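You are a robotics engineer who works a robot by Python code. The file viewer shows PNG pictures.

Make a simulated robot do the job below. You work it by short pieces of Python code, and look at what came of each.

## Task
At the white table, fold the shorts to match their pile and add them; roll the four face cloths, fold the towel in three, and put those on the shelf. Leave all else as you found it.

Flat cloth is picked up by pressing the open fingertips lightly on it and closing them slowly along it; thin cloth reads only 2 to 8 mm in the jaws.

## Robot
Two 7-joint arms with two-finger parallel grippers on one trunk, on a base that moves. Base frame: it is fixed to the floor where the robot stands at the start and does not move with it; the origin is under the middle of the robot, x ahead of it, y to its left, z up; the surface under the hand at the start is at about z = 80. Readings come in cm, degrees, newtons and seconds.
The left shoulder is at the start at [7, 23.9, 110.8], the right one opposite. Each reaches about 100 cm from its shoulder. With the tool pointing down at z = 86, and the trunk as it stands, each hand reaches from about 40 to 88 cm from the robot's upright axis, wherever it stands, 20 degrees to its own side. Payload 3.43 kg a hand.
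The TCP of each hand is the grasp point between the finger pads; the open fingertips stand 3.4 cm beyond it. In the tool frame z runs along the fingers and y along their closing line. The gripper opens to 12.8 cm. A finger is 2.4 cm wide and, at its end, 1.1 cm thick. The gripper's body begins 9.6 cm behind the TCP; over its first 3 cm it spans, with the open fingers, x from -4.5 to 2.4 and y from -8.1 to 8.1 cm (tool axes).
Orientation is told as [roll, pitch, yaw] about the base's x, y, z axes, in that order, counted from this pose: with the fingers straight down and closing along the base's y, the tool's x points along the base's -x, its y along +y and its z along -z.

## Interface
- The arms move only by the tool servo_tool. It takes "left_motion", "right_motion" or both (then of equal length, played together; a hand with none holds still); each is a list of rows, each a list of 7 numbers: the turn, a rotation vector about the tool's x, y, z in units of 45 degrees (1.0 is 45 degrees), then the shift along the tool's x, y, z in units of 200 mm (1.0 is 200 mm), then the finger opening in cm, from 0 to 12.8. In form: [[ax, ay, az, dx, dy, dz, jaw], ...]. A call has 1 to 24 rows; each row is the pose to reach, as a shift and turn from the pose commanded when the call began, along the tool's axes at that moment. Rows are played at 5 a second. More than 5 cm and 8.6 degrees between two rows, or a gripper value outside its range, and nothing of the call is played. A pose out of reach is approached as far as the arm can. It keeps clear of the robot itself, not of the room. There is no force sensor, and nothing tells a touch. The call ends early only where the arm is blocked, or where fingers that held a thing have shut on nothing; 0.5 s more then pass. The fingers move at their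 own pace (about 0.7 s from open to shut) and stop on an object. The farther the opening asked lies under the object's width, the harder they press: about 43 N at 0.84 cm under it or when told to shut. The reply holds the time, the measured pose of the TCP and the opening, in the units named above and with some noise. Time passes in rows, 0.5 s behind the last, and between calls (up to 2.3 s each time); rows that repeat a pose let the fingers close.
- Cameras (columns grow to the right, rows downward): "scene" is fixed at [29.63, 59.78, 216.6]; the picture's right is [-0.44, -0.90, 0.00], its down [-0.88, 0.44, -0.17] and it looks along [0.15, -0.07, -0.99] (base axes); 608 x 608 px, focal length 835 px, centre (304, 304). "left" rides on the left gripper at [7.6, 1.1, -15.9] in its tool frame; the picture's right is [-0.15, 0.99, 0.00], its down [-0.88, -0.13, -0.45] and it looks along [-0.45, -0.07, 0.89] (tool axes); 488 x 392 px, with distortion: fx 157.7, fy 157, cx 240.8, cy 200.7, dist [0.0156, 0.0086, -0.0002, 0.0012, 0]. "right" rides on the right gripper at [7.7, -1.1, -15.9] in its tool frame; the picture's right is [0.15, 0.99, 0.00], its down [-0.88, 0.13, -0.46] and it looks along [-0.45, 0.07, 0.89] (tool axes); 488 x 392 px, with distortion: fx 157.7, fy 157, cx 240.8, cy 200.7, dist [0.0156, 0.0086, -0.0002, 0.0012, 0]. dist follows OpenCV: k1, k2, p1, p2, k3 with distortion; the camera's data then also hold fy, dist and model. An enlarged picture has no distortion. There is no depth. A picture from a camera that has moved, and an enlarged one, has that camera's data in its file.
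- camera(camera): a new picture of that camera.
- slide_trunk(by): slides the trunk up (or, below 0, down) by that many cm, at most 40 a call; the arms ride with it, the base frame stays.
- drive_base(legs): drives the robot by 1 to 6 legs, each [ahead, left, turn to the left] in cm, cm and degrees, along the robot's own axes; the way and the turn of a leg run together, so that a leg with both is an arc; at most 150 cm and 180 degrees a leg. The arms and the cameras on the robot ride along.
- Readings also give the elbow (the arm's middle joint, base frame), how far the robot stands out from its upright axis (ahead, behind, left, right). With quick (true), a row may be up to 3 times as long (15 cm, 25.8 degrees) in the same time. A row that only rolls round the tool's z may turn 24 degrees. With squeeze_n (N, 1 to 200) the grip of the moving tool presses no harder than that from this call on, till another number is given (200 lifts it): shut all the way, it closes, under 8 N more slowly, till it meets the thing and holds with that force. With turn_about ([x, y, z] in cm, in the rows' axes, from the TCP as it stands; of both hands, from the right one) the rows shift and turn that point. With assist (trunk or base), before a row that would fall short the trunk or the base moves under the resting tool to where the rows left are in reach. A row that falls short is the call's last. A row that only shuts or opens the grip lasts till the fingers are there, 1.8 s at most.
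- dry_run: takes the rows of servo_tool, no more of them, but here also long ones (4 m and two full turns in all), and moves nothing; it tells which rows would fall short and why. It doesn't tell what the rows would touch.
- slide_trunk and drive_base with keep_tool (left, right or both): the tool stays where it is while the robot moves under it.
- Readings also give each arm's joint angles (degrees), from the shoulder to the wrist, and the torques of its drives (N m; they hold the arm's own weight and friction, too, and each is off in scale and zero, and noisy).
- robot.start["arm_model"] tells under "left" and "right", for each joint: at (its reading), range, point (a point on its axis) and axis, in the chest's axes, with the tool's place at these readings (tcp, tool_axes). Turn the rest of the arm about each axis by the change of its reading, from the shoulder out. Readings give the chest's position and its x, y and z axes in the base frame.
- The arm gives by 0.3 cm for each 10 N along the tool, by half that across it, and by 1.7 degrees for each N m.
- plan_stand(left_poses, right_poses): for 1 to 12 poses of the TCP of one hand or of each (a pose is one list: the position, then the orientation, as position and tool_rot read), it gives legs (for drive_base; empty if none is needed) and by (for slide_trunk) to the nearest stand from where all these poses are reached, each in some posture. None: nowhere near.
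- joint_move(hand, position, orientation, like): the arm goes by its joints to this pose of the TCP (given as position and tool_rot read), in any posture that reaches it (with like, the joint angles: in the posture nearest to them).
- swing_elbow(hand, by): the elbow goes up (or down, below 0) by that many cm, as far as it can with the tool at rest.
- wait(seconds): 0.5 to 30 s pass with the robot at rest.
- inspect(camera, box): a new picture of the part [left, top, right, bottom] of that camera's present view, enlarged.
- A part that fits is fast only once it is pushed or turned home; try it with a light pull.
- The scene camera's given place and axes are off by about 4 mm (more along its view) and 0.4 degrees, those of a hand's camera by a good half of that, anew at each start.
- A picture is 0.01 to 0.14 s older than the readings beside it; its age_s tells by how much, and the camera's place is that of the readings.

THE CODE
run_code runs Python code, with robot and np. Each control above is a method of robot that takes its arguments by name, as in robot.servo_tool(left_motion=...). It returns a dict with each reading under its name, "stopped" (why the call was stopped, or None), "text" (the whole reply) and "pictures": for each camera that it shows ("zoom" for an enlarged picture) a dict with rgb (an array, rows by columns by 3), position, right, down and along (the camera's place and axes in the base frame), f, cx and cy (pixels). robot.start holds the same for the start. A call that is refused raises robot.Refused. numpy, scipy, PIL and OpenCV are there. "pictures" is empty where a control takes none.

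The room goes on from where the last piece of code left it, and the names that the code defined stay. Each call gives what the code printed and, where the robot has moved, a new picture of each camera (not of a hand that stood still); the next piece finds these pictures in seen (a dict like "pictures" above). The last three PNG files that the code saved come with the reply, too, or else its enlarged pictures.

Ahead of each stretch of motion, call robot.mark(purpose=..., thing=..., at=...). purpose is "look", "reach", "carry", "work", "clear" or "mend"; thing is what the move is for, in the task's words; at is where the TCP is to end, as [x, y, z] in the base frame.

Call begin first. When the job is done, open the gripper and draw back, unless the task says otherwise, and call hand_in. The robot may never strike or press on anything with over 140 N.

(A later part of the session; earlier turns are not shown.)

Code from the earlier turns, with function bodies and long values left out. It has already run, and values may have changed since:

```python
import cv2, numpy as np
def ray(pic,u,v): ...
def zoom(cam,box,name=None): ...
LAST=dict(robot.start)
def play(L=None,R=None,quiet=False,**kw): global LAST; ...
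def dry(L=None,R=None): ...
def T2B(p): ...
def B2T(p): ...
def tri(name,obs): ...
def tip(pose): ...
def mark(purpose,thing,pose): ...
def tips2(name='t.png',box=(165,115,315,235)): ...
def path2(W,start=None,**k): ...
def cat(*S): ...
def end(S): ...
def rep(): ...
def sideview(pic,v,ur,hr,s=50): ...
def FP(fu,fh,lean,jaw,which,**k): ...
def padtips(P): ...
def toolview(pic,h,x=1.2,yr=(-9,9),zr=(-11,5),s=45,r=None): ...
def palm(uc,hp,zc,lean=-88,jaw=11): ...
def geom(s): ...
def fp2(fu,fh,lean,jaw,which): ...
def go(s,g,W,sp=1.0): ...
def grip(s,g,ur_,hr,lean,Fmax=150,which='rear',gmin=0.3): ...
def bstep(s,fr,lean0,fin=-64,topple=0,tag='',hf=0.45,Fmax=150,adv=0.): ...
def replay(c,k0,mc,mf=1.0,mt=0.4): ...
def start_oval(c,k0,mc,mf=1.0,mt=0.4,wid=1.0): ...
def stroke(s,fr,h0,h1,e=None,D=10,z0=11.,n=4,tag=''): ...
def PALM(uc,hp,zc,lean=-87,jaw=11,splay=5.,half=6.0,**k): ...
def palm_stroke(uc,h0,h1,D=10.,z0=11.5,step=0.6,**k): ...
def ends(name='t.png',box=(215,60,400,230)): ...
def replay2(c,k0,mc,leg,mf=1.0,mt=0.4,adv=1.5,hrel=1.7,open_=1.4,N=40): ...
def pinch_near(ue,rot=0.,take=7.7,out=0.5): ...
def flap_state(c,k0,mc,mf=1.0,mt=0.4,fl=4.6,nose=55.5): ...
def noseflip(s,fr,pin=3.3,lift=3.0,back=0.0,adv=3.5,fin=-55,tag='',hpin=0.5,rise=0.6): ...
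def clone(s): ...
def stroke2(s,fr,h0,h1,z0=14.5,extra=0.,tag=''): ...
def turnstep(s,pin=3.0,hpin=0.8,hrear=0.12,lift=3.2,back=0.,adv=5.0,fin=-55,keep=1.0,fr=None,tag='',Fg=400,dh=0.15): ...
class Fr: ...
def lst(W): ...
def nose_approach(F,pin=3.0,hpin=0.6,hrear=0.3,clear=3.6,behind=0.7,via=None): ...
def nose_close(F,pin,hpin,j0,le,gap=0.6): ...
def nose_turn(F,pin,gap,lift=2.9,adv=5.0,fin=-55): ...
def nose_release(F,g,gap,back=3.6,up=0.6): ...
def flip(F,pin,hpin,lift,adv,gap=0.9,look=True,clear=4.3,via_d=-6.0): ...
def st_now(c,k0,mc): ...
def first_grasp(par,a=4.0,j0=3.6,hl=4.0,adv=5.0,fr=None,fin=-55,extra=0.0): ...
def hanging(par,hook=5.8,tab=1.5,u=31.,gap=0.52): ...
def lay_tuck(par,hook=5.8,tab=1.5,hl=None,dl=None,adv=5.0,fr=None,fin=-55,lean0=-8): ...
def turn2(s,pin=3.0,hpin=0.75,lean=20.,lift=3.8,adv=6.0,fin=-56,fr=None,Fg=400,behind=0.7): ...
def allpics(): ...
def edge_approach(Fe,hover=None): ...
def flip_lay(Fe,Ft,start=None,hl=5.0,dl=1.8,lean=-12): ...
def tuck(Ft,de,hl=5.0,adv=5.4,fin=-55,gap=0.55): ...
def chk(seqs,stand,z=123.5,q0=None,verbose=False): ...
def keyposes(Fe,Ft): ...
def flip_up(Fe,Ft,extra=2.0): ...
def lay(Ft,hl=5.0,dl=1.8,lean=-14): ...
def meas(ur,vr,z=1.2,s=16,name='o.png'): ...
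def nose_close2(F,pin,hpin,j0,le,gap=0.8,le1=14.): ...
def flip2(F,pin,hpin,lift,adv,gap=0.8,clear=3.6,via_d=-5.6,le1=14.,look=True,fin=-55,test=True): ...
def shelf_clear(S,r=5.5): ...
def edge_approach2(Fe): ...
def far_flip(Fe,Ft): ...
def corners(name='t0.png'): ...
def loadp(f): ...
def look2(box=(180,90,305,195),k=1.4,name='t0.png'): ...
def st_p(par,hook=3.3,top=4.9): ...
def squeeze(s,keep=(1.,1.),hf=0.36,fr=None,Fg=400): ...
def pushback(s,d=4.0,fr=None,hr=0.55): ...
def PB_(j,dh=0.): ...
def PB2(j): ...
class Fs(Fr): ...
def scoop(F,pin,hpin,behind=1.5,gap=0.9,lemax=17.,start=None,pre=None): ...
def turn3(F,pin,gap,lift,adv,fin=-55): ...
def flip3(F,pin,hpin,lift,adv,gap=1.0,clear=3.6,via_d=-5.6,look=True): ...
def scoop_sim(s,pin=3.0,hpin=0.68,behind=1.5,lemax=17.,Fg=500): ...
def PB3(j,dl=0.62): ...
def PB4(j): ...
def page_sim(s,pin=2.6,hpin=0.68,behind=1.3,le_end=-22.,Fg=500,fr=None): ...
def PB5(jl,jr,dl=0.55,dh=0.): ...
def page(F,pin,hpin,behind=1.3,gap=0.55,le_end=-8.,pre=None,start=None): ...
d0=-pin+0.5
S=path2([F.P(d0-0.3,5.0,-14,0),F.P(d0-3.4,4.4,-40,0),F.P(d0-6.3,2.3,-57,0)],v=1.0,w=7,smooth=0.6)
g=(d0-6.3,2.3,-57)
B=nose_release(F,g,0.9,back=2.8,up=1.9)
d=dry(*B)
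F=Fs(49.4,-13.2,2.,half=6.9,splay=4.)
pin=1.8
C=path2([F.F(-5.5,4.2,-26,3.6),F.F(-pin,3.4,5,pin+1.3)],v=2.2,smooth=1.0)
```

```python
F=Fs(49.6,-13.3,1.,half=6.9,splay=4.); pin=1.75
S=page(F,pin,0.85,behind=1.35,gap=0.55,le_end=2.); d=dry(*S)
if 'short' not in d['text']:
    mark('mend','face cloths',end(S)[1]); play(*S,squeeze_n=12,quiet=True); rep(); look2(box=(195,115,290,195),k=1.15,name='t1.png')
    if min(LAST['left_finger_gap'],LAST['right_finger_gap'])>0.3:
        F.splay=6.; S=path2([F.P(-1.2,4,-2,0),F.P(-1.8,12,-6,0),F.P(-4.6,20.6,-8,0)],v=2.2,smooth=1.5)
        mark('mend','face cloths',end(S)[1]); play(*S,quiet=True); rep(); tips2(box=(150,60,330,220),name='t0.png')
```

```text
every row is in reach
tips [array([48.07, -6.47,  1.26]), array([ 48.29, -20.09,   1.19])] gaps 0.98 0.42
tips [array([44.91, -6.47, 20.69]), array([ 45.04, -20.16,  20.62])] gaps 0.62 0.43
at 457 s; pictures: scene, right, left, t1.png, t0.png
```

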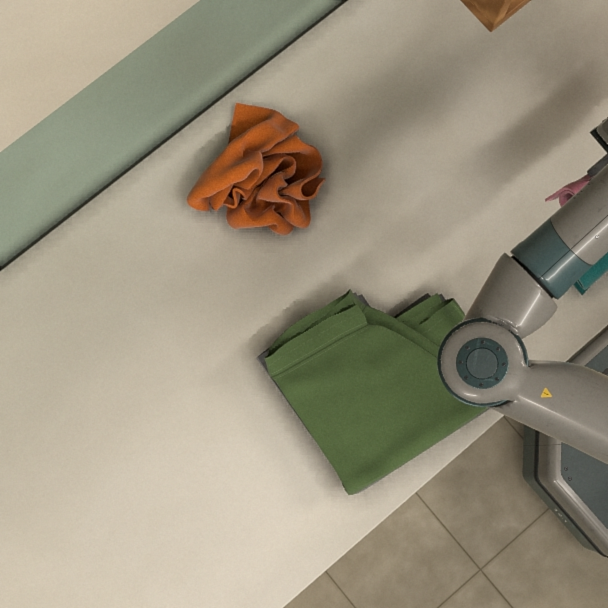

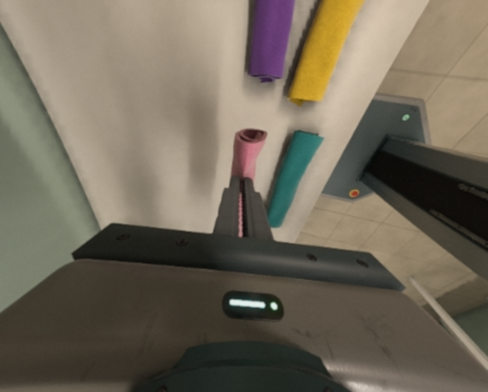

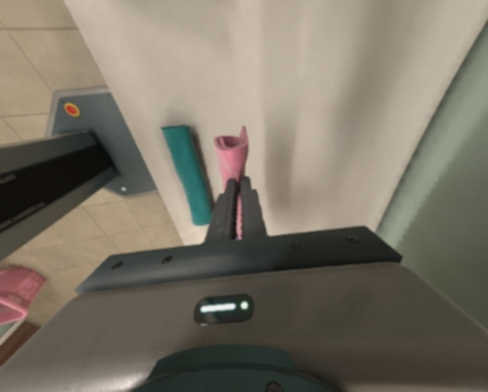

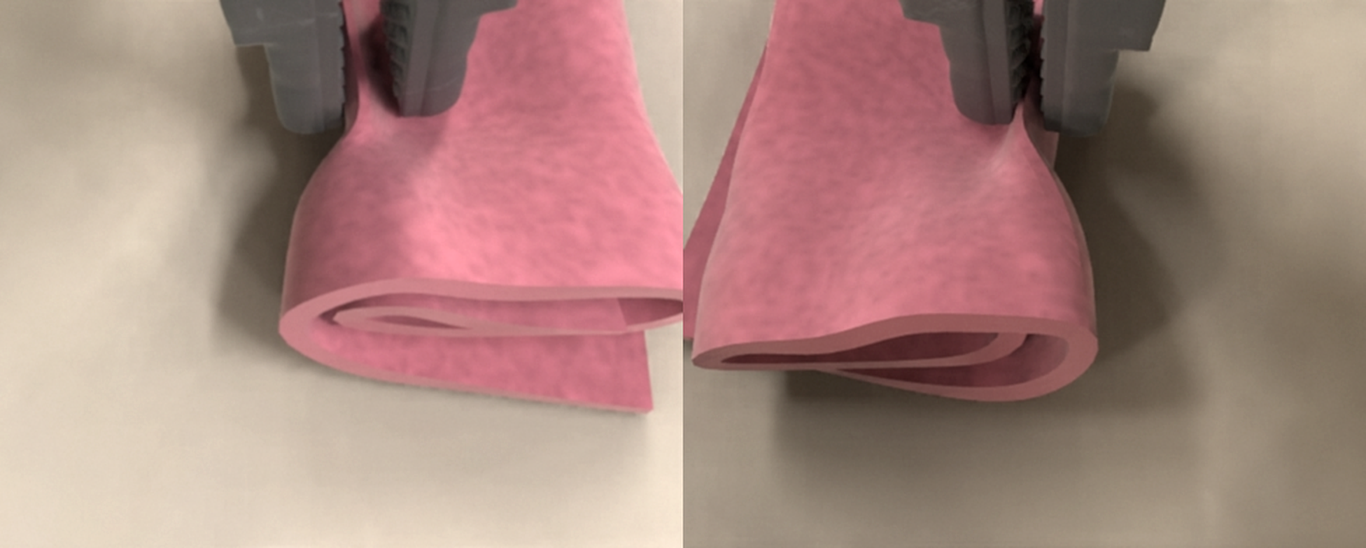

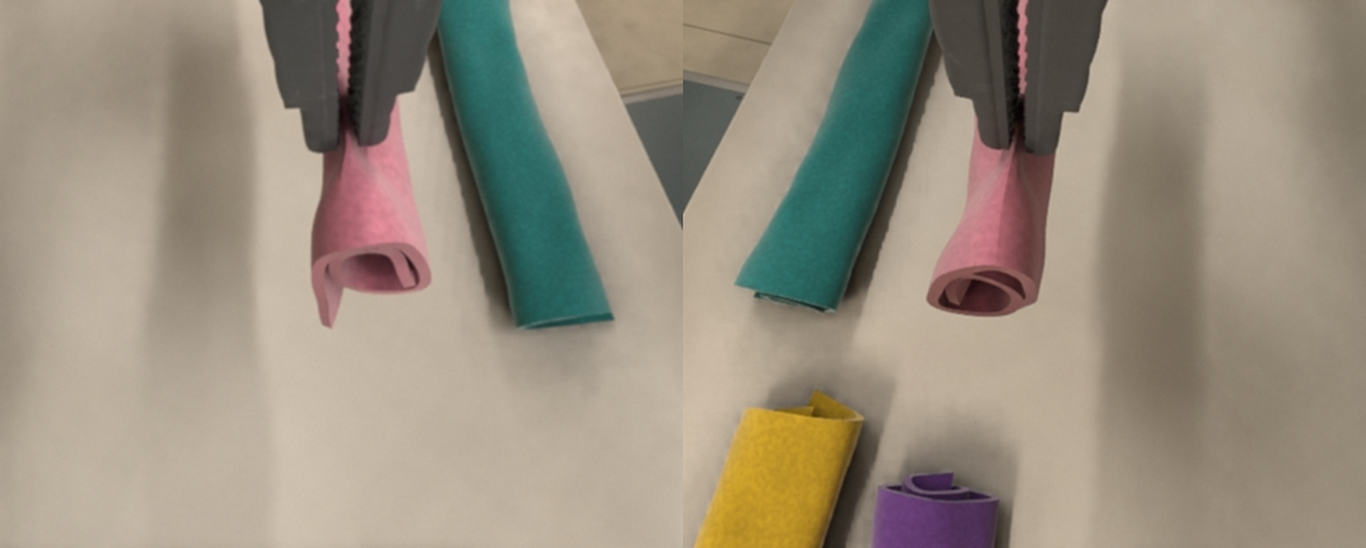

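```python
import inspect as _i
from PIL import Image
ims=[robot.camera(camera=c)['pictures'][c]['rgb'] for c in ['left','right']]
Image.fromarray(np.hstack(ims)).resize((1952,784),Image.LANCZOS).save('h.png')
Image.fromarray(robot.camera(camera='scene')['pictures']['scene']['rgb']).resize((1216,1216),Image.LANCZOS).save('s.png')
```

```text
at 457 s; pictures: h.png, s.png
```

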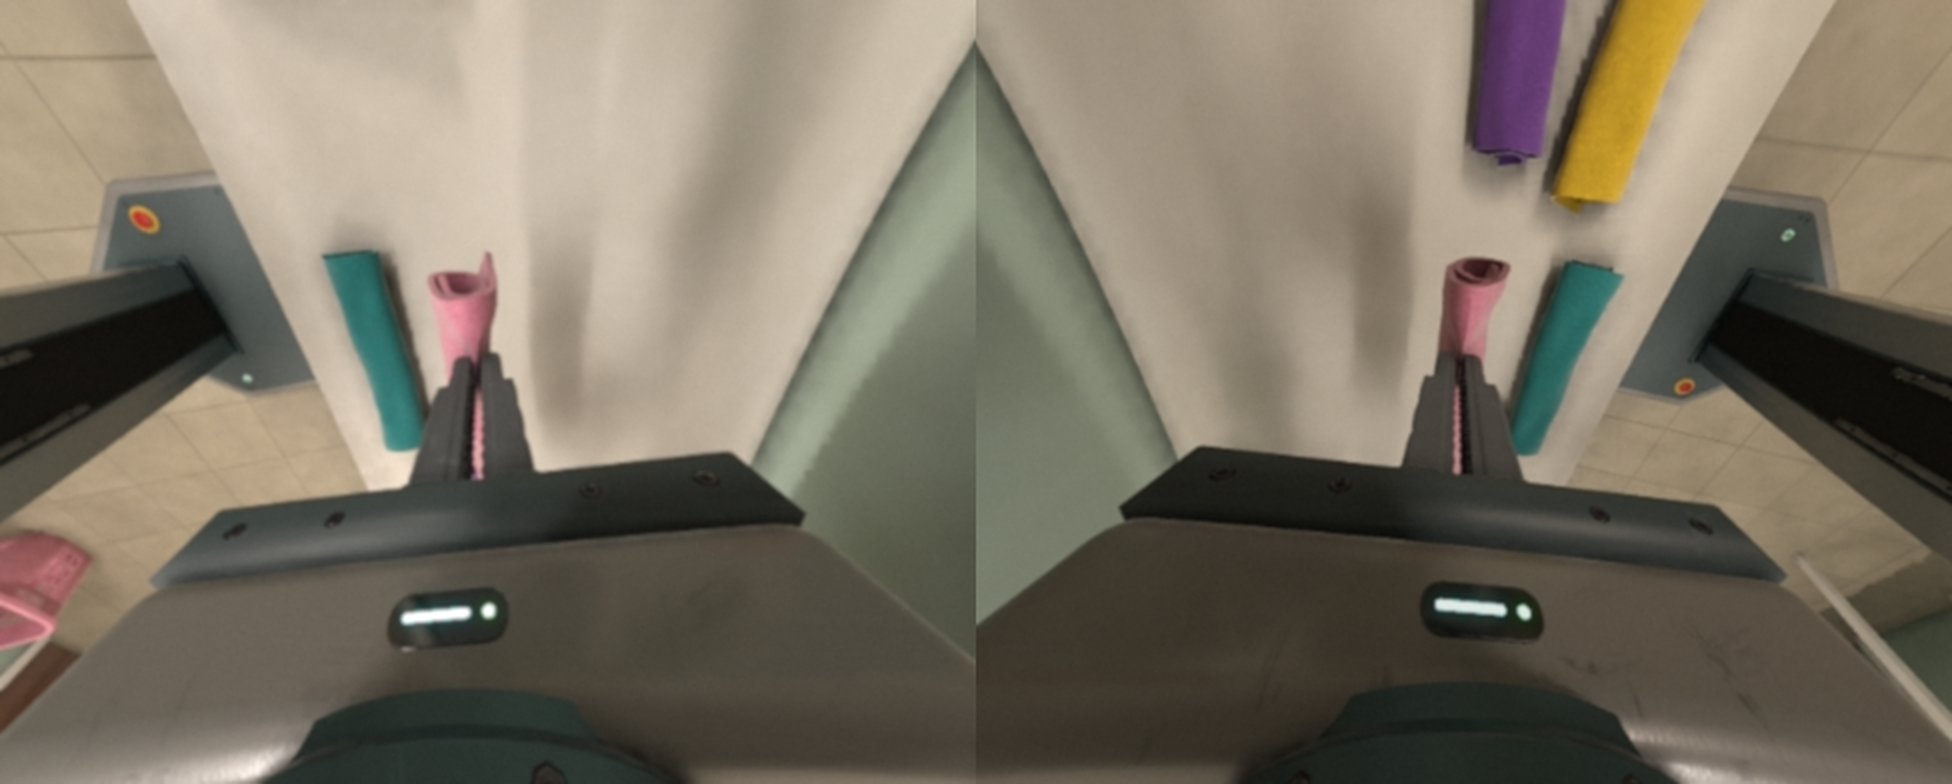

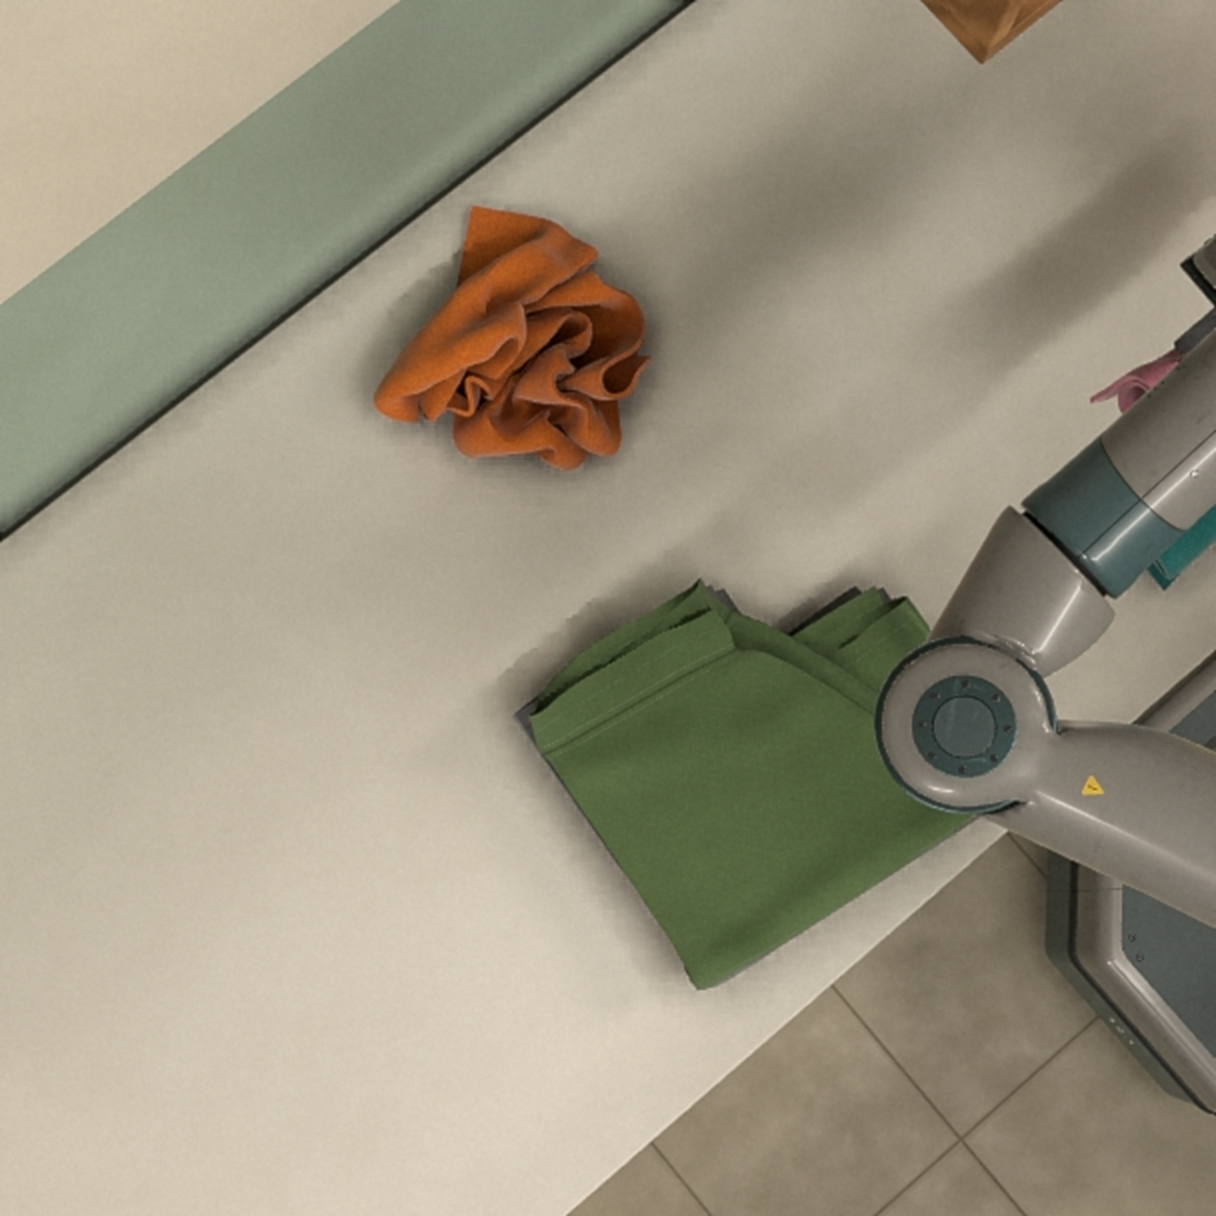

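```python
look2(box=(200,115,272,187),k=1.3)
```

```text
at 457 s; pictures: t0.png
```

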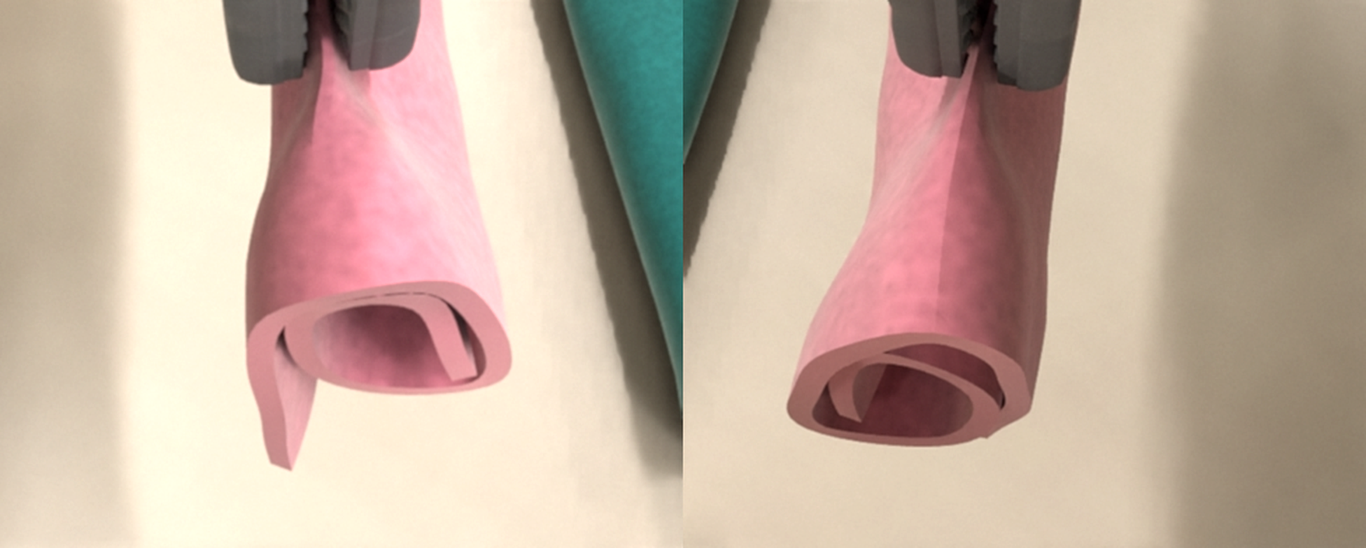

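```python
zs=zoom('scene',(535,165,605,235)); zl=zoom('left',(200,115,272,187))
a=Image.fromarray(np.clip(zs['rgb']*1.5,0,255).astype(np.uint8)); b=Image.fromarray(np.clip(zl['rgb']*1.3,0,255).astype(np.uint8))
print(a.size,b.size)
W=Image.new('RGB',(a.size[0]+b.size[0],max(a.size[1],b.size[1]))); W.paste(a,(0,0)); W.paste(b,(a.size[0],0)); W.resize((int(W.size[0]*1.5),int(W.size[1]*1.5)),Image.LANCZOS).save('t0.png')
print(B2T(zs['position']),B2T(zl['position']))
```

```text
(608, 608) (488, 392)
[ 42.93894214  51.06694183 216.6       ] [ 43.35675541   3.18720256 119.13      ]
at 457 s; pictures: t0.png
```

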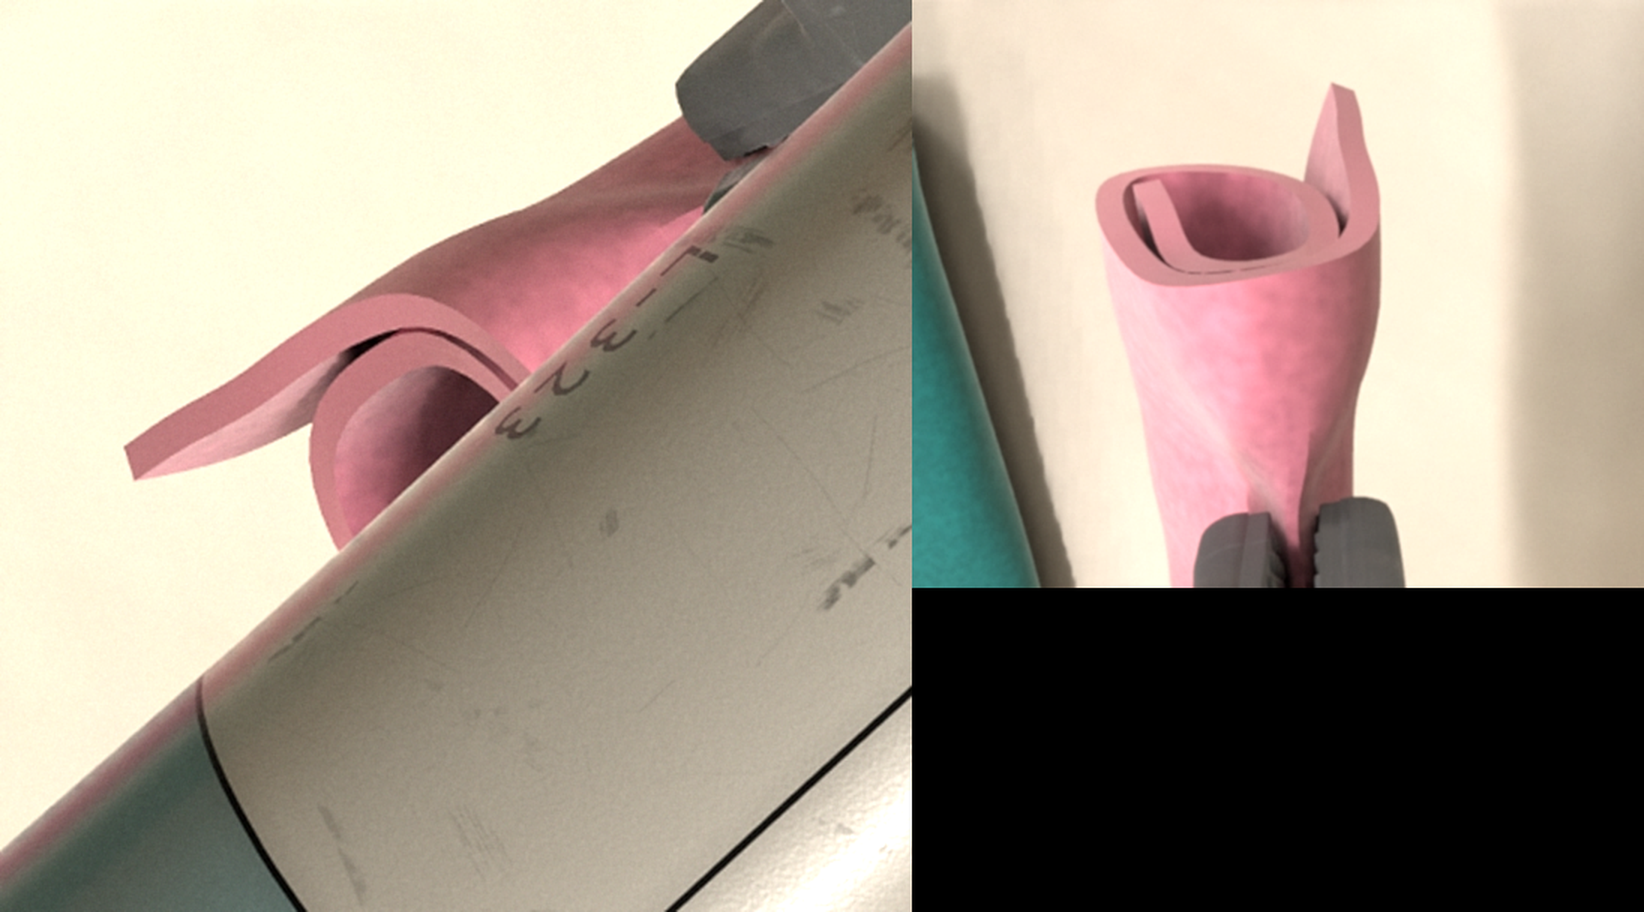

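```python
P=tri('tail corner',[(zs,130/1.5,463/1.5),(zl,(1343-912)/1.5,87/1.5)])
def onv(pic,u,v,vv):
    d=B2T(ray(pic,u,v)); o=B2T(pic['position']); return o+d*(vv-o[1])/d[1]
for vv in (-0.3,-0.8,-1.3):
    pts=[(130,463),(240,392),(330,335),(390,308),(450,325),(520,382)]
    print(vv,[np.round(onv(zs,a/1.5,b/1.5,vv)[[0,2]]-[0,80],1).tolist() for a,b in pts])
    pts=[(505,410),(450,355),(400,348),(350,378),(323,440),(330,510),(345,548)]
    print('   inner',[np.round(onv(zs,a/1.5,b/1.5,vv)[[0,2]]-[0,80],1).tolist() for a,b in pts])
    pts=[(1343,87),(1352,140),(1366,200),(1352,250),(1290,272),(1190,280),(1135,252),(1108,205),(1125,178),(1200,168),(1290,185),(1325,220),(1290,258),(1200,265),(1170,235),(1148,182)]
    print('   L',[np.round(onv(zl,(a-912)/1.5,b/1.5,vv)[[0,2]]-[0,80],1).tolist() for a,b in pts])
```

```text
tail corner [47.32 -0.27 94.34] [0.17 0.17]
-0.3 [[47.5, 14.5], [47.2, 18.1], [46.9, 20.8], [46.7, 22.4], [46.1, 23.3], [45.1, 23.6]]
   inner [[45.0, 22.8], [45.8, 22.8], [46.3, 21.9], [46.4, 20.5], [46.1, 18.8], [45.5, 17.7], [45.1, 17.3]]
   L [[47.3, 13.6], [46.5, 18.9], [46.0, 23.0], [45.4, 25.2], [44.7, 25.6], [43.7, 25.3], [43.1, 23.6], [42.8, 20.7], [43.1, 18.9], [44.2, 19.1], [45.2, 21.4], [45.4, 23.6], [44.8, 25.1], [43.8, 24.7], [43.6, 23.1], [43.4, 19.5]]
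-0.8 [[47.5, 13.3], [47.2, 16.9], [46.9, 19.7], [46.7, 21.3], [46.1, 22.2], [45.1, 22.5]]
   inner [[45.0, 21.7], [45.9, 21.6], [46.3, 20.8], [46.4, 19.3], [46.2, 17.7], [45.5, 16.5], [45.1, 16.1]]
   L [[47.8, 10.0], [47.0, 16.0], [46.3, 20.6], [45.7, 23.2], [44.9, 23.7], [43.7, 23.3], [43.1, 21.4], [42.8, 18.0], [43.1, 16.1], [44.3, 16.3], [45.5, 18.8], [45.6, 21.4], [45.0, 23.0], [43.9, 22.6], [43.6, 20.7], [43.4, 16.7]]
-1.3 [[47.6, 12.1], [47.2, 15.8], [47.0, 18.6], [46.7, 20.2], [46.1, 21.1], [45.2, 21.4]]
   inner [[45.0, 20.6], [45.9, 20.5], [46.3, 19.7], [46.5, 18.2], [46.2, 16.5], [45.6, 15.4], [45.1, 15.0]]
   L [[48.4, 6.3], [47.4, 13.1], [46.7, 18.3], [46.0, 21.2], [45.1, 21.8], [43.7, 21.3], [43.1, 19.2], [42.7, 15.4], [43.1, 13.2], [44.5, 13.4], [45.8, 16.3], [45.9, 19.2], [45.2, 21.0], [43.9, 20.6], [43.6, 18.4], [43.5, 13.9]]
at 457 s; pictures: none, as the robot has not moved
```

```python
F=Fs(0,-13.3,0,half=6.9,splay=6.)
S1=path2([F.P(62.3,8.6,-11,0),F.P(62.0,6.6,-9,0),F.P(59.6,4.6,-4,0)],v=2.6,smooth=1.2)
S2=path2([F.P(60.5,3.4,-2,0),F.P(64.2,2.0,0,0)],start=end(S1),v=0.9,smooth=0.8)
d=dry(*cat(S1,S2)); print(d['text'][:300],shelf_clear(cat(S1,S2)),len(S1[0]),len(S2[0]))
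if 'short' not in d['text'] and shelf_clear(cat(S1,S2))>1.5:
    mark('mend','face cloths',S2[1][-1]); play(*S1,quiet=True); rep(); look2(box=(190,105,292,187),k=1.5)
```

```text
every row is in reach
every row is in reach 2.2 11 7
tips [array([59.61, -6.44,  4.71]), array([ 59.57, -20.11,   4.64])] gaps 0.61 0.43
at 460 s; pictures: scene, right, left, t0.png
```

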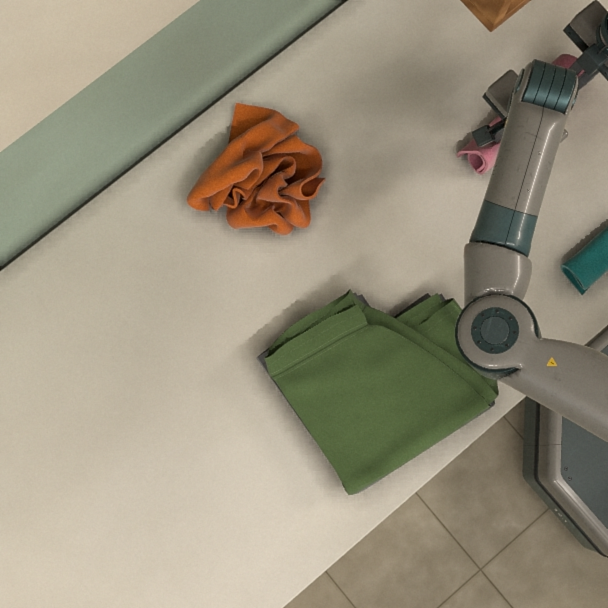

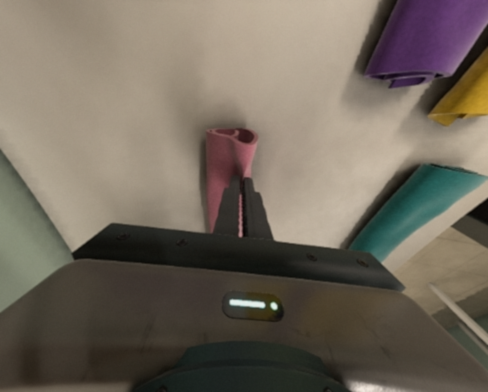

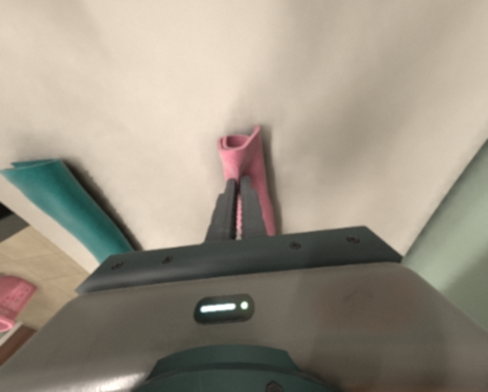

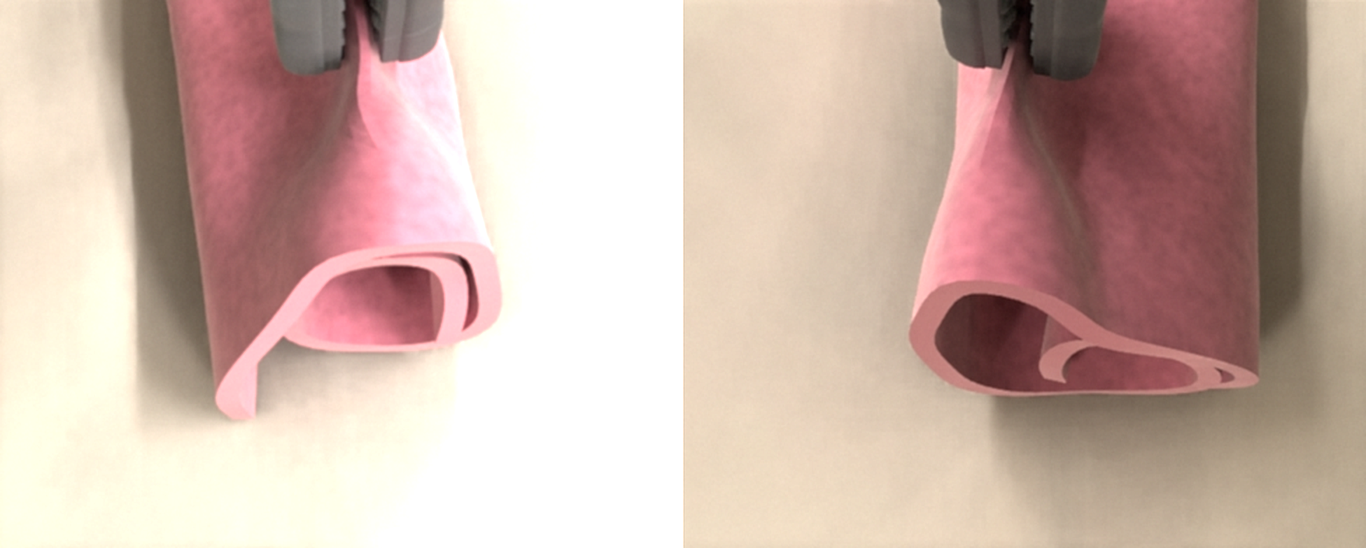

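```python
zs=zoom('scene',(445,125,505,185)); zl=zoom('left',(210,112,275,164)); zr=zoom('right',(200,108,265,160))
ims=[Image.fromarray(np.clip(z['rgb']*1.35,0,255).astype(np.uint8)) for z in (zs,zl,zr)]
W=Image.new('RGB',(608+488*2,608)); W.paste(ims[0],(0,0)); W.paste(ims[1].rotate(180),(608,0)); W.paste(ims[2].rotate(180),(608+488,0)); W.save('t0.png')
```

```text
at 460 s; pictures: t0.png
```

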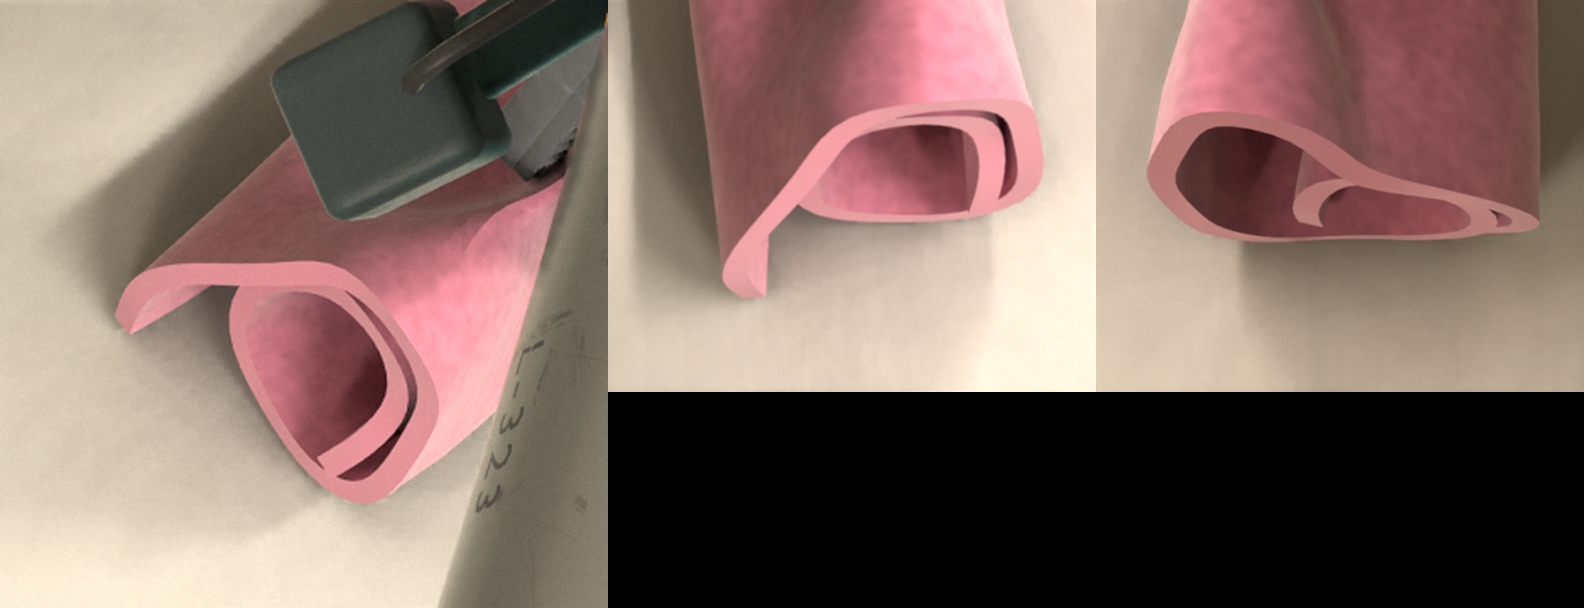

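```python
S=path2([F.P(56.8,3.4,-9,0),F.P(54.4,2.7,-12,0)],v=1.1,smooth=0.8)
mark('mend','face cloths',S[1][-1]); play(*S,quiet=True); rep()
def three(bs=(445,125,525,205),bl=(205,108,295,180),br=(185,105,275,177),k=1.35):
    zs=zoom('scene',bs); zl=zoom('left',bl); zr=zoom('right',br)
    ims=[Image.fromarray(np.clip(z['rgb']*k,0,255).astype(np.uint8)) for z in (zs,zl,zr)]
    W=Image.new('RGB',(608+488*2,608)); W.paste(ims[0],(0,0)); W.paste(ims[1].rotate(180),(608,0)); W.paste(ims[2].rotate(180),(608+488,0)); W.save('t0.png'); return zs,zl,zr
three()
```

```text
tips [array([54.37, -6.44,  2.81]), array([ 54.41, -20.11,   2.79])] gaps 0.61 0.43
at 462 s; pictures: scene, right, left, t0.png
```

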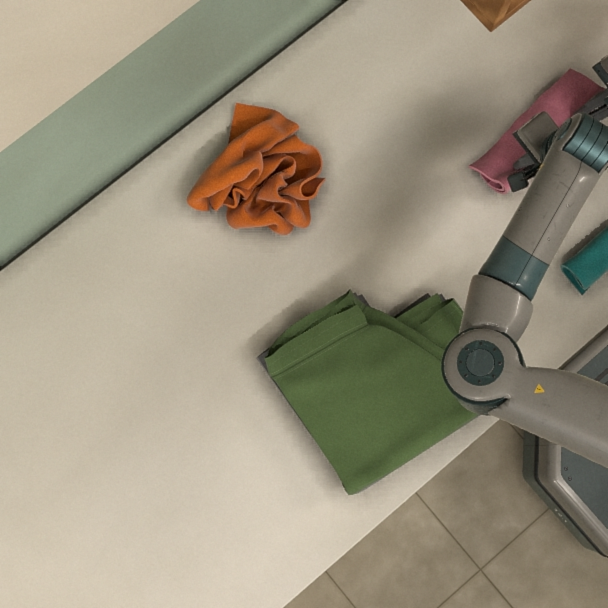

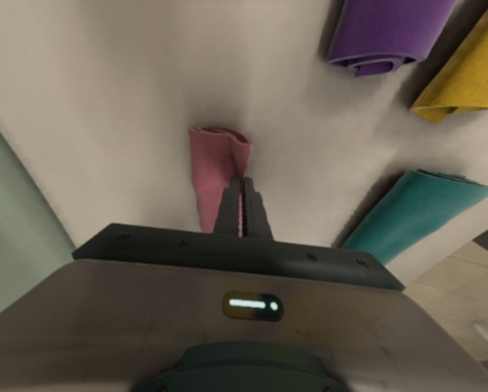

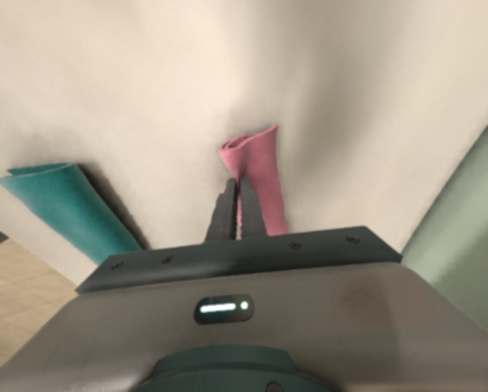

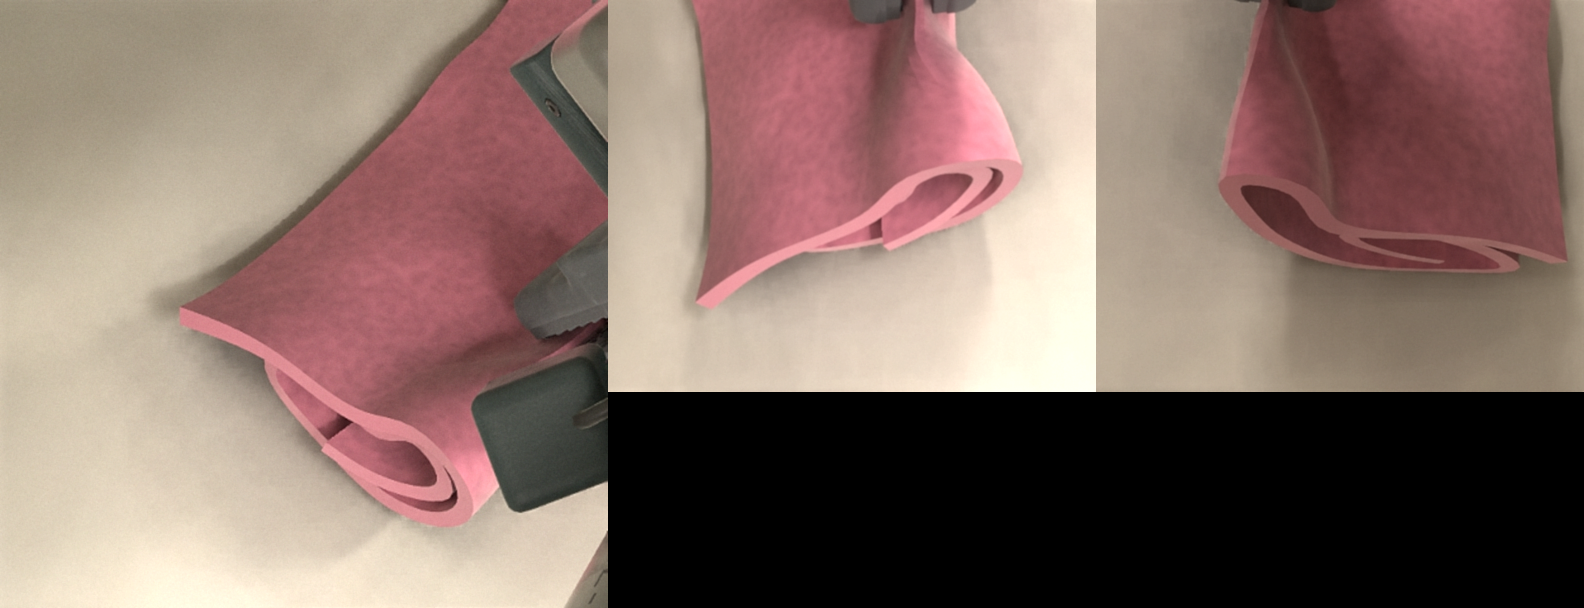

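```python
S=path2([F.P(57,2.5,-8,0),F.P(60.4,2.3,-3,0)],v=1.1,smooth=0.8)
mark('mend','face cloths',S[1][-1]); play(*S,quiet=True); rep()
_=three(bs=(435,115,515,195))
```

```text
tips [array([60.41, -6.42,  2.43]), array([ 60.37, -20.08,   2.34])] gaps 0.62 0.42
at 464 s; pictures: scene, right, left, t0.png
```

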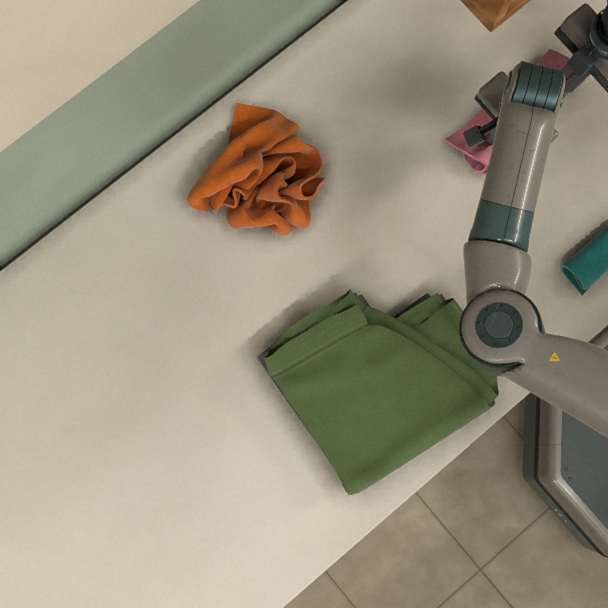

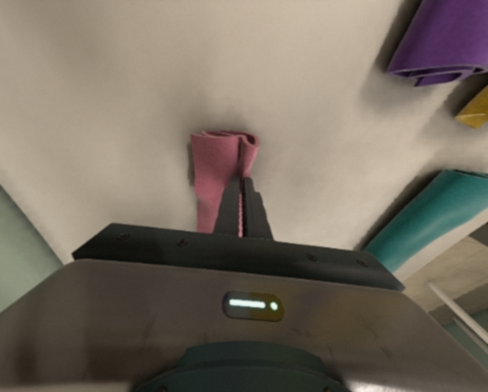

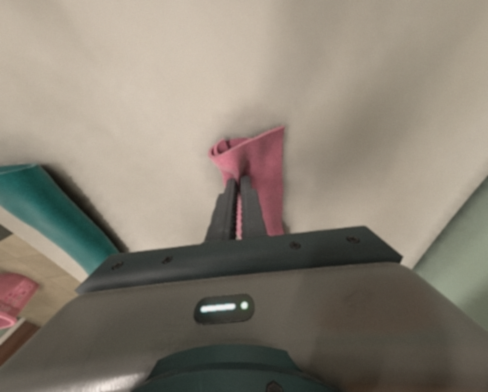

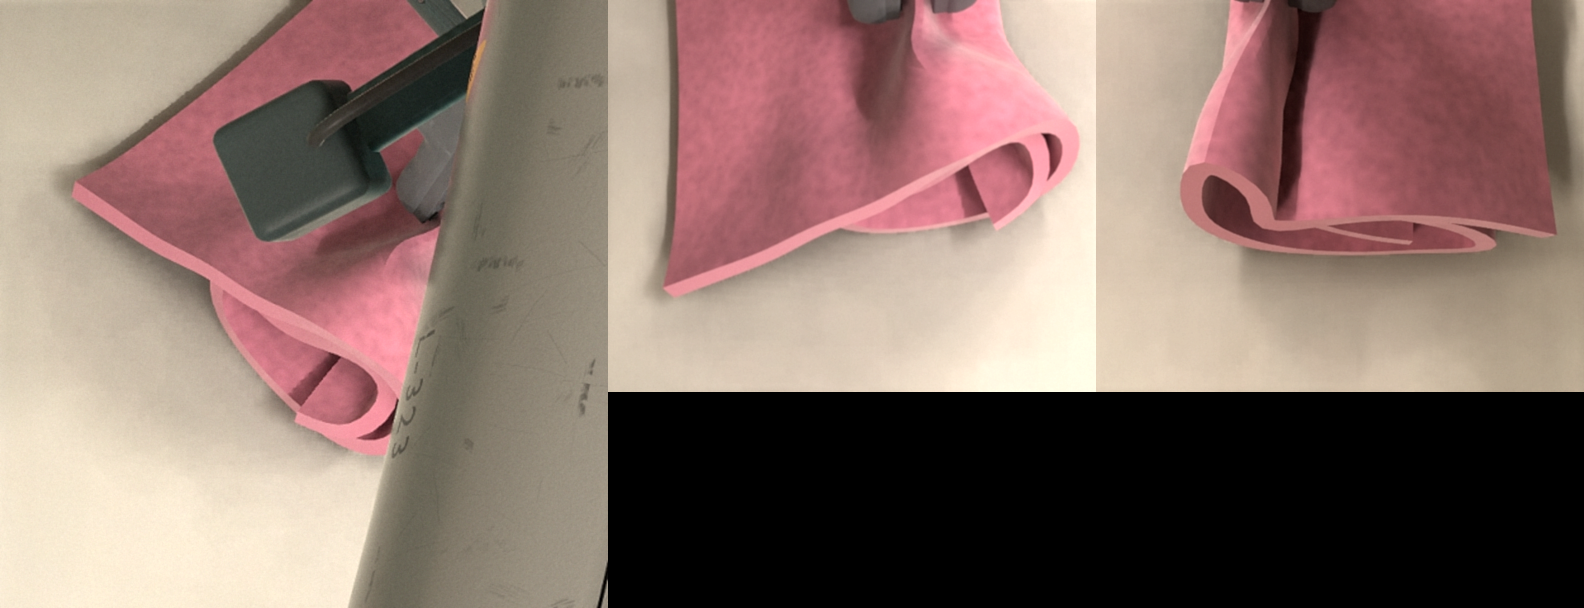

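```python
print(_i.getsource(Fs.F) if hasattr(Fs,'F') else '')
A=path2([F.F(60.15,1.35,-4,0,gap=0.5)],n=2)
B=lst([F.F(60.15,h_,-4,j) for j,h_ in ((1.3,1.3),(2.0,1.25),(2.7,1.2),(3.4,1.2),(4.0,1.25))])
C=path2([F.F(61.0,3.4,-10,4.0),F.F(64.0,3.8,-14,3.4)],start=end(B),v=1.6,smooth=0.6)
S=cat(A,B,C); d=dry(*S); print(d['text'][:200],shelf_clear(S),[np.round(tip(p),2) for p in S[0]])
if 'short' not in d['text'] and shelf_clear(S)>1.5:
    mark('mend','face cloths',S[1][-1]); play(*S,quiet=True); rep(); _=three(bs=(425,105,515,195),bl=(180,105,290,193),br=(195,102,305,190))
```

```text
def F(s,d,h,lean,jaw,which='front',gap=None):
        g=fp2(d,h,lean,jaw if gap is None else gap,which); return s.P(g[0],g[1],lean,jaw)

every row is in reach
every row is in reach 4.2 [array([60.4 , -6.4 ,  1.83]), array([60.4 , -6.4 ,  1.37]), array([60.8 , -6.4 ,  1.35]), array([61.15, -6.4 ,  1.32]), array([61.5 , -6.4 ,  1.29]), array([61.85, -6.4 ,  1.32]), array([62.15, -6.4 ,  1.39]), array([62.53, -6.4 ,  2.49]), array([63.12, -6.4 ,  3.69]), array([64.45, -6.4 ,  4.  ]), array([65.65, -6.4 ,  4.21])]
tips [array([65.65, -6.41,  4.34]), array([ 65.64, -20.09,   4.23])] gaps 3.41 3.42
at 467 s; pictures: scene, right, left, t0.png
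```

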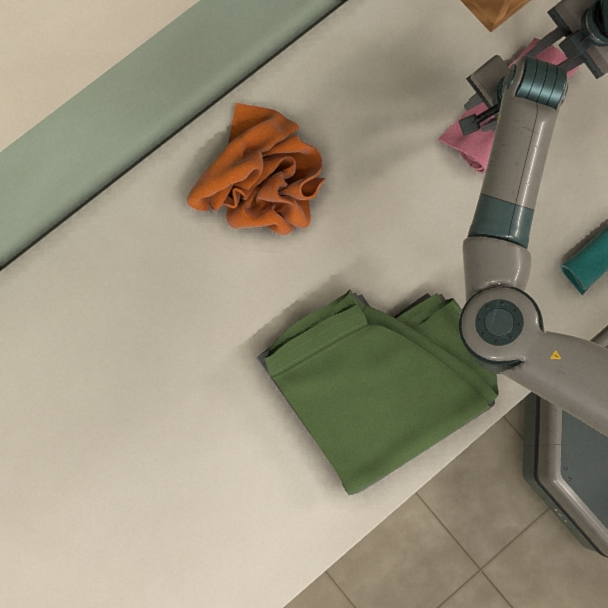

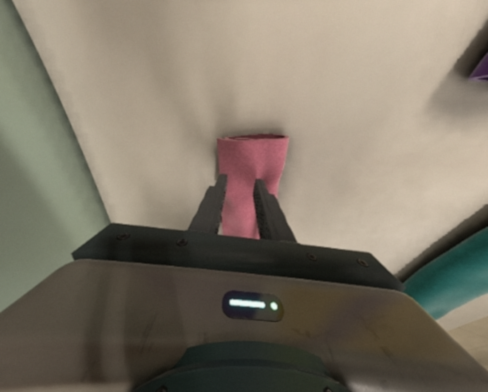

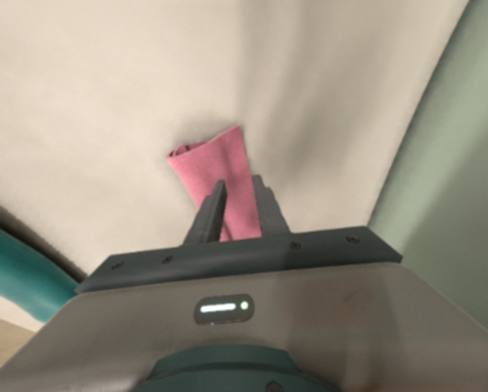

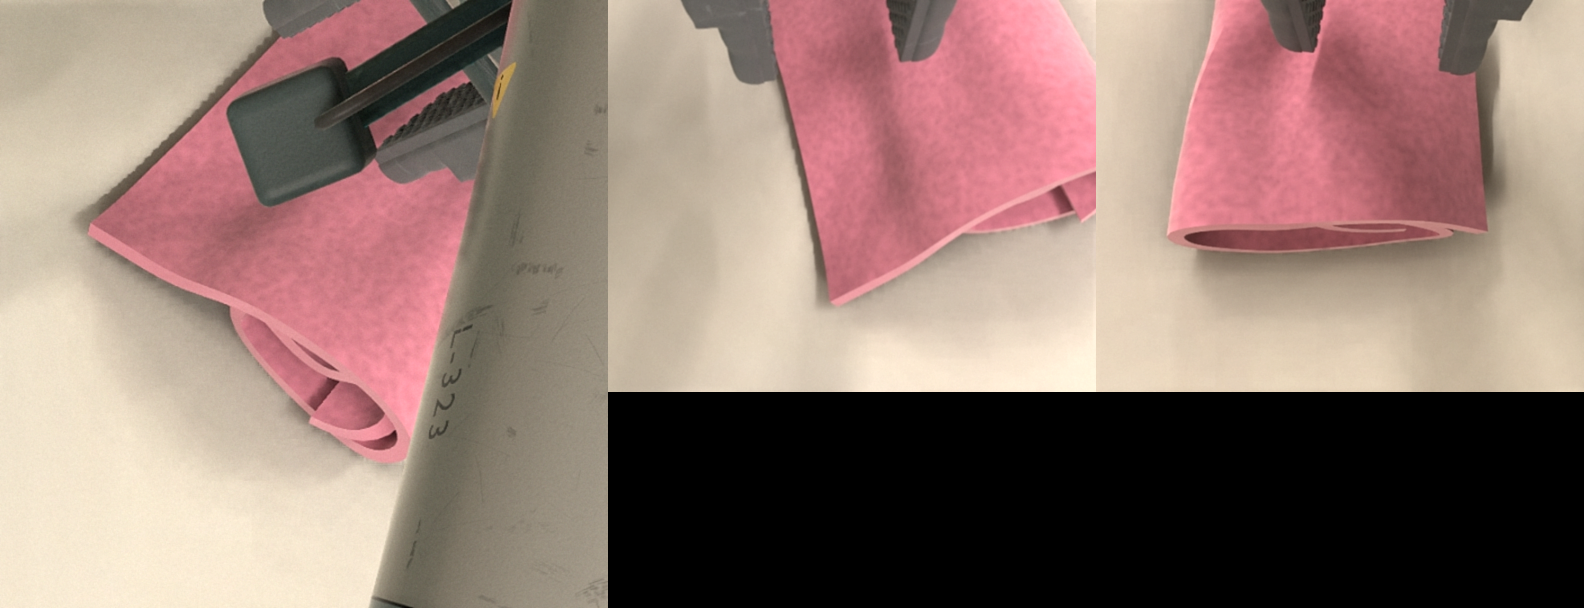

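```python
pl,pr=meas((52,76),(-30,4),z=0.8,s=24)
im=np.array(Image.open('o.png')).astype(float)*1.35; Image.fromarray(np.clip(im,0,255).astype(np.uint8)).save('o.png')
```

```text
at 467 s; pictures: o.png
```

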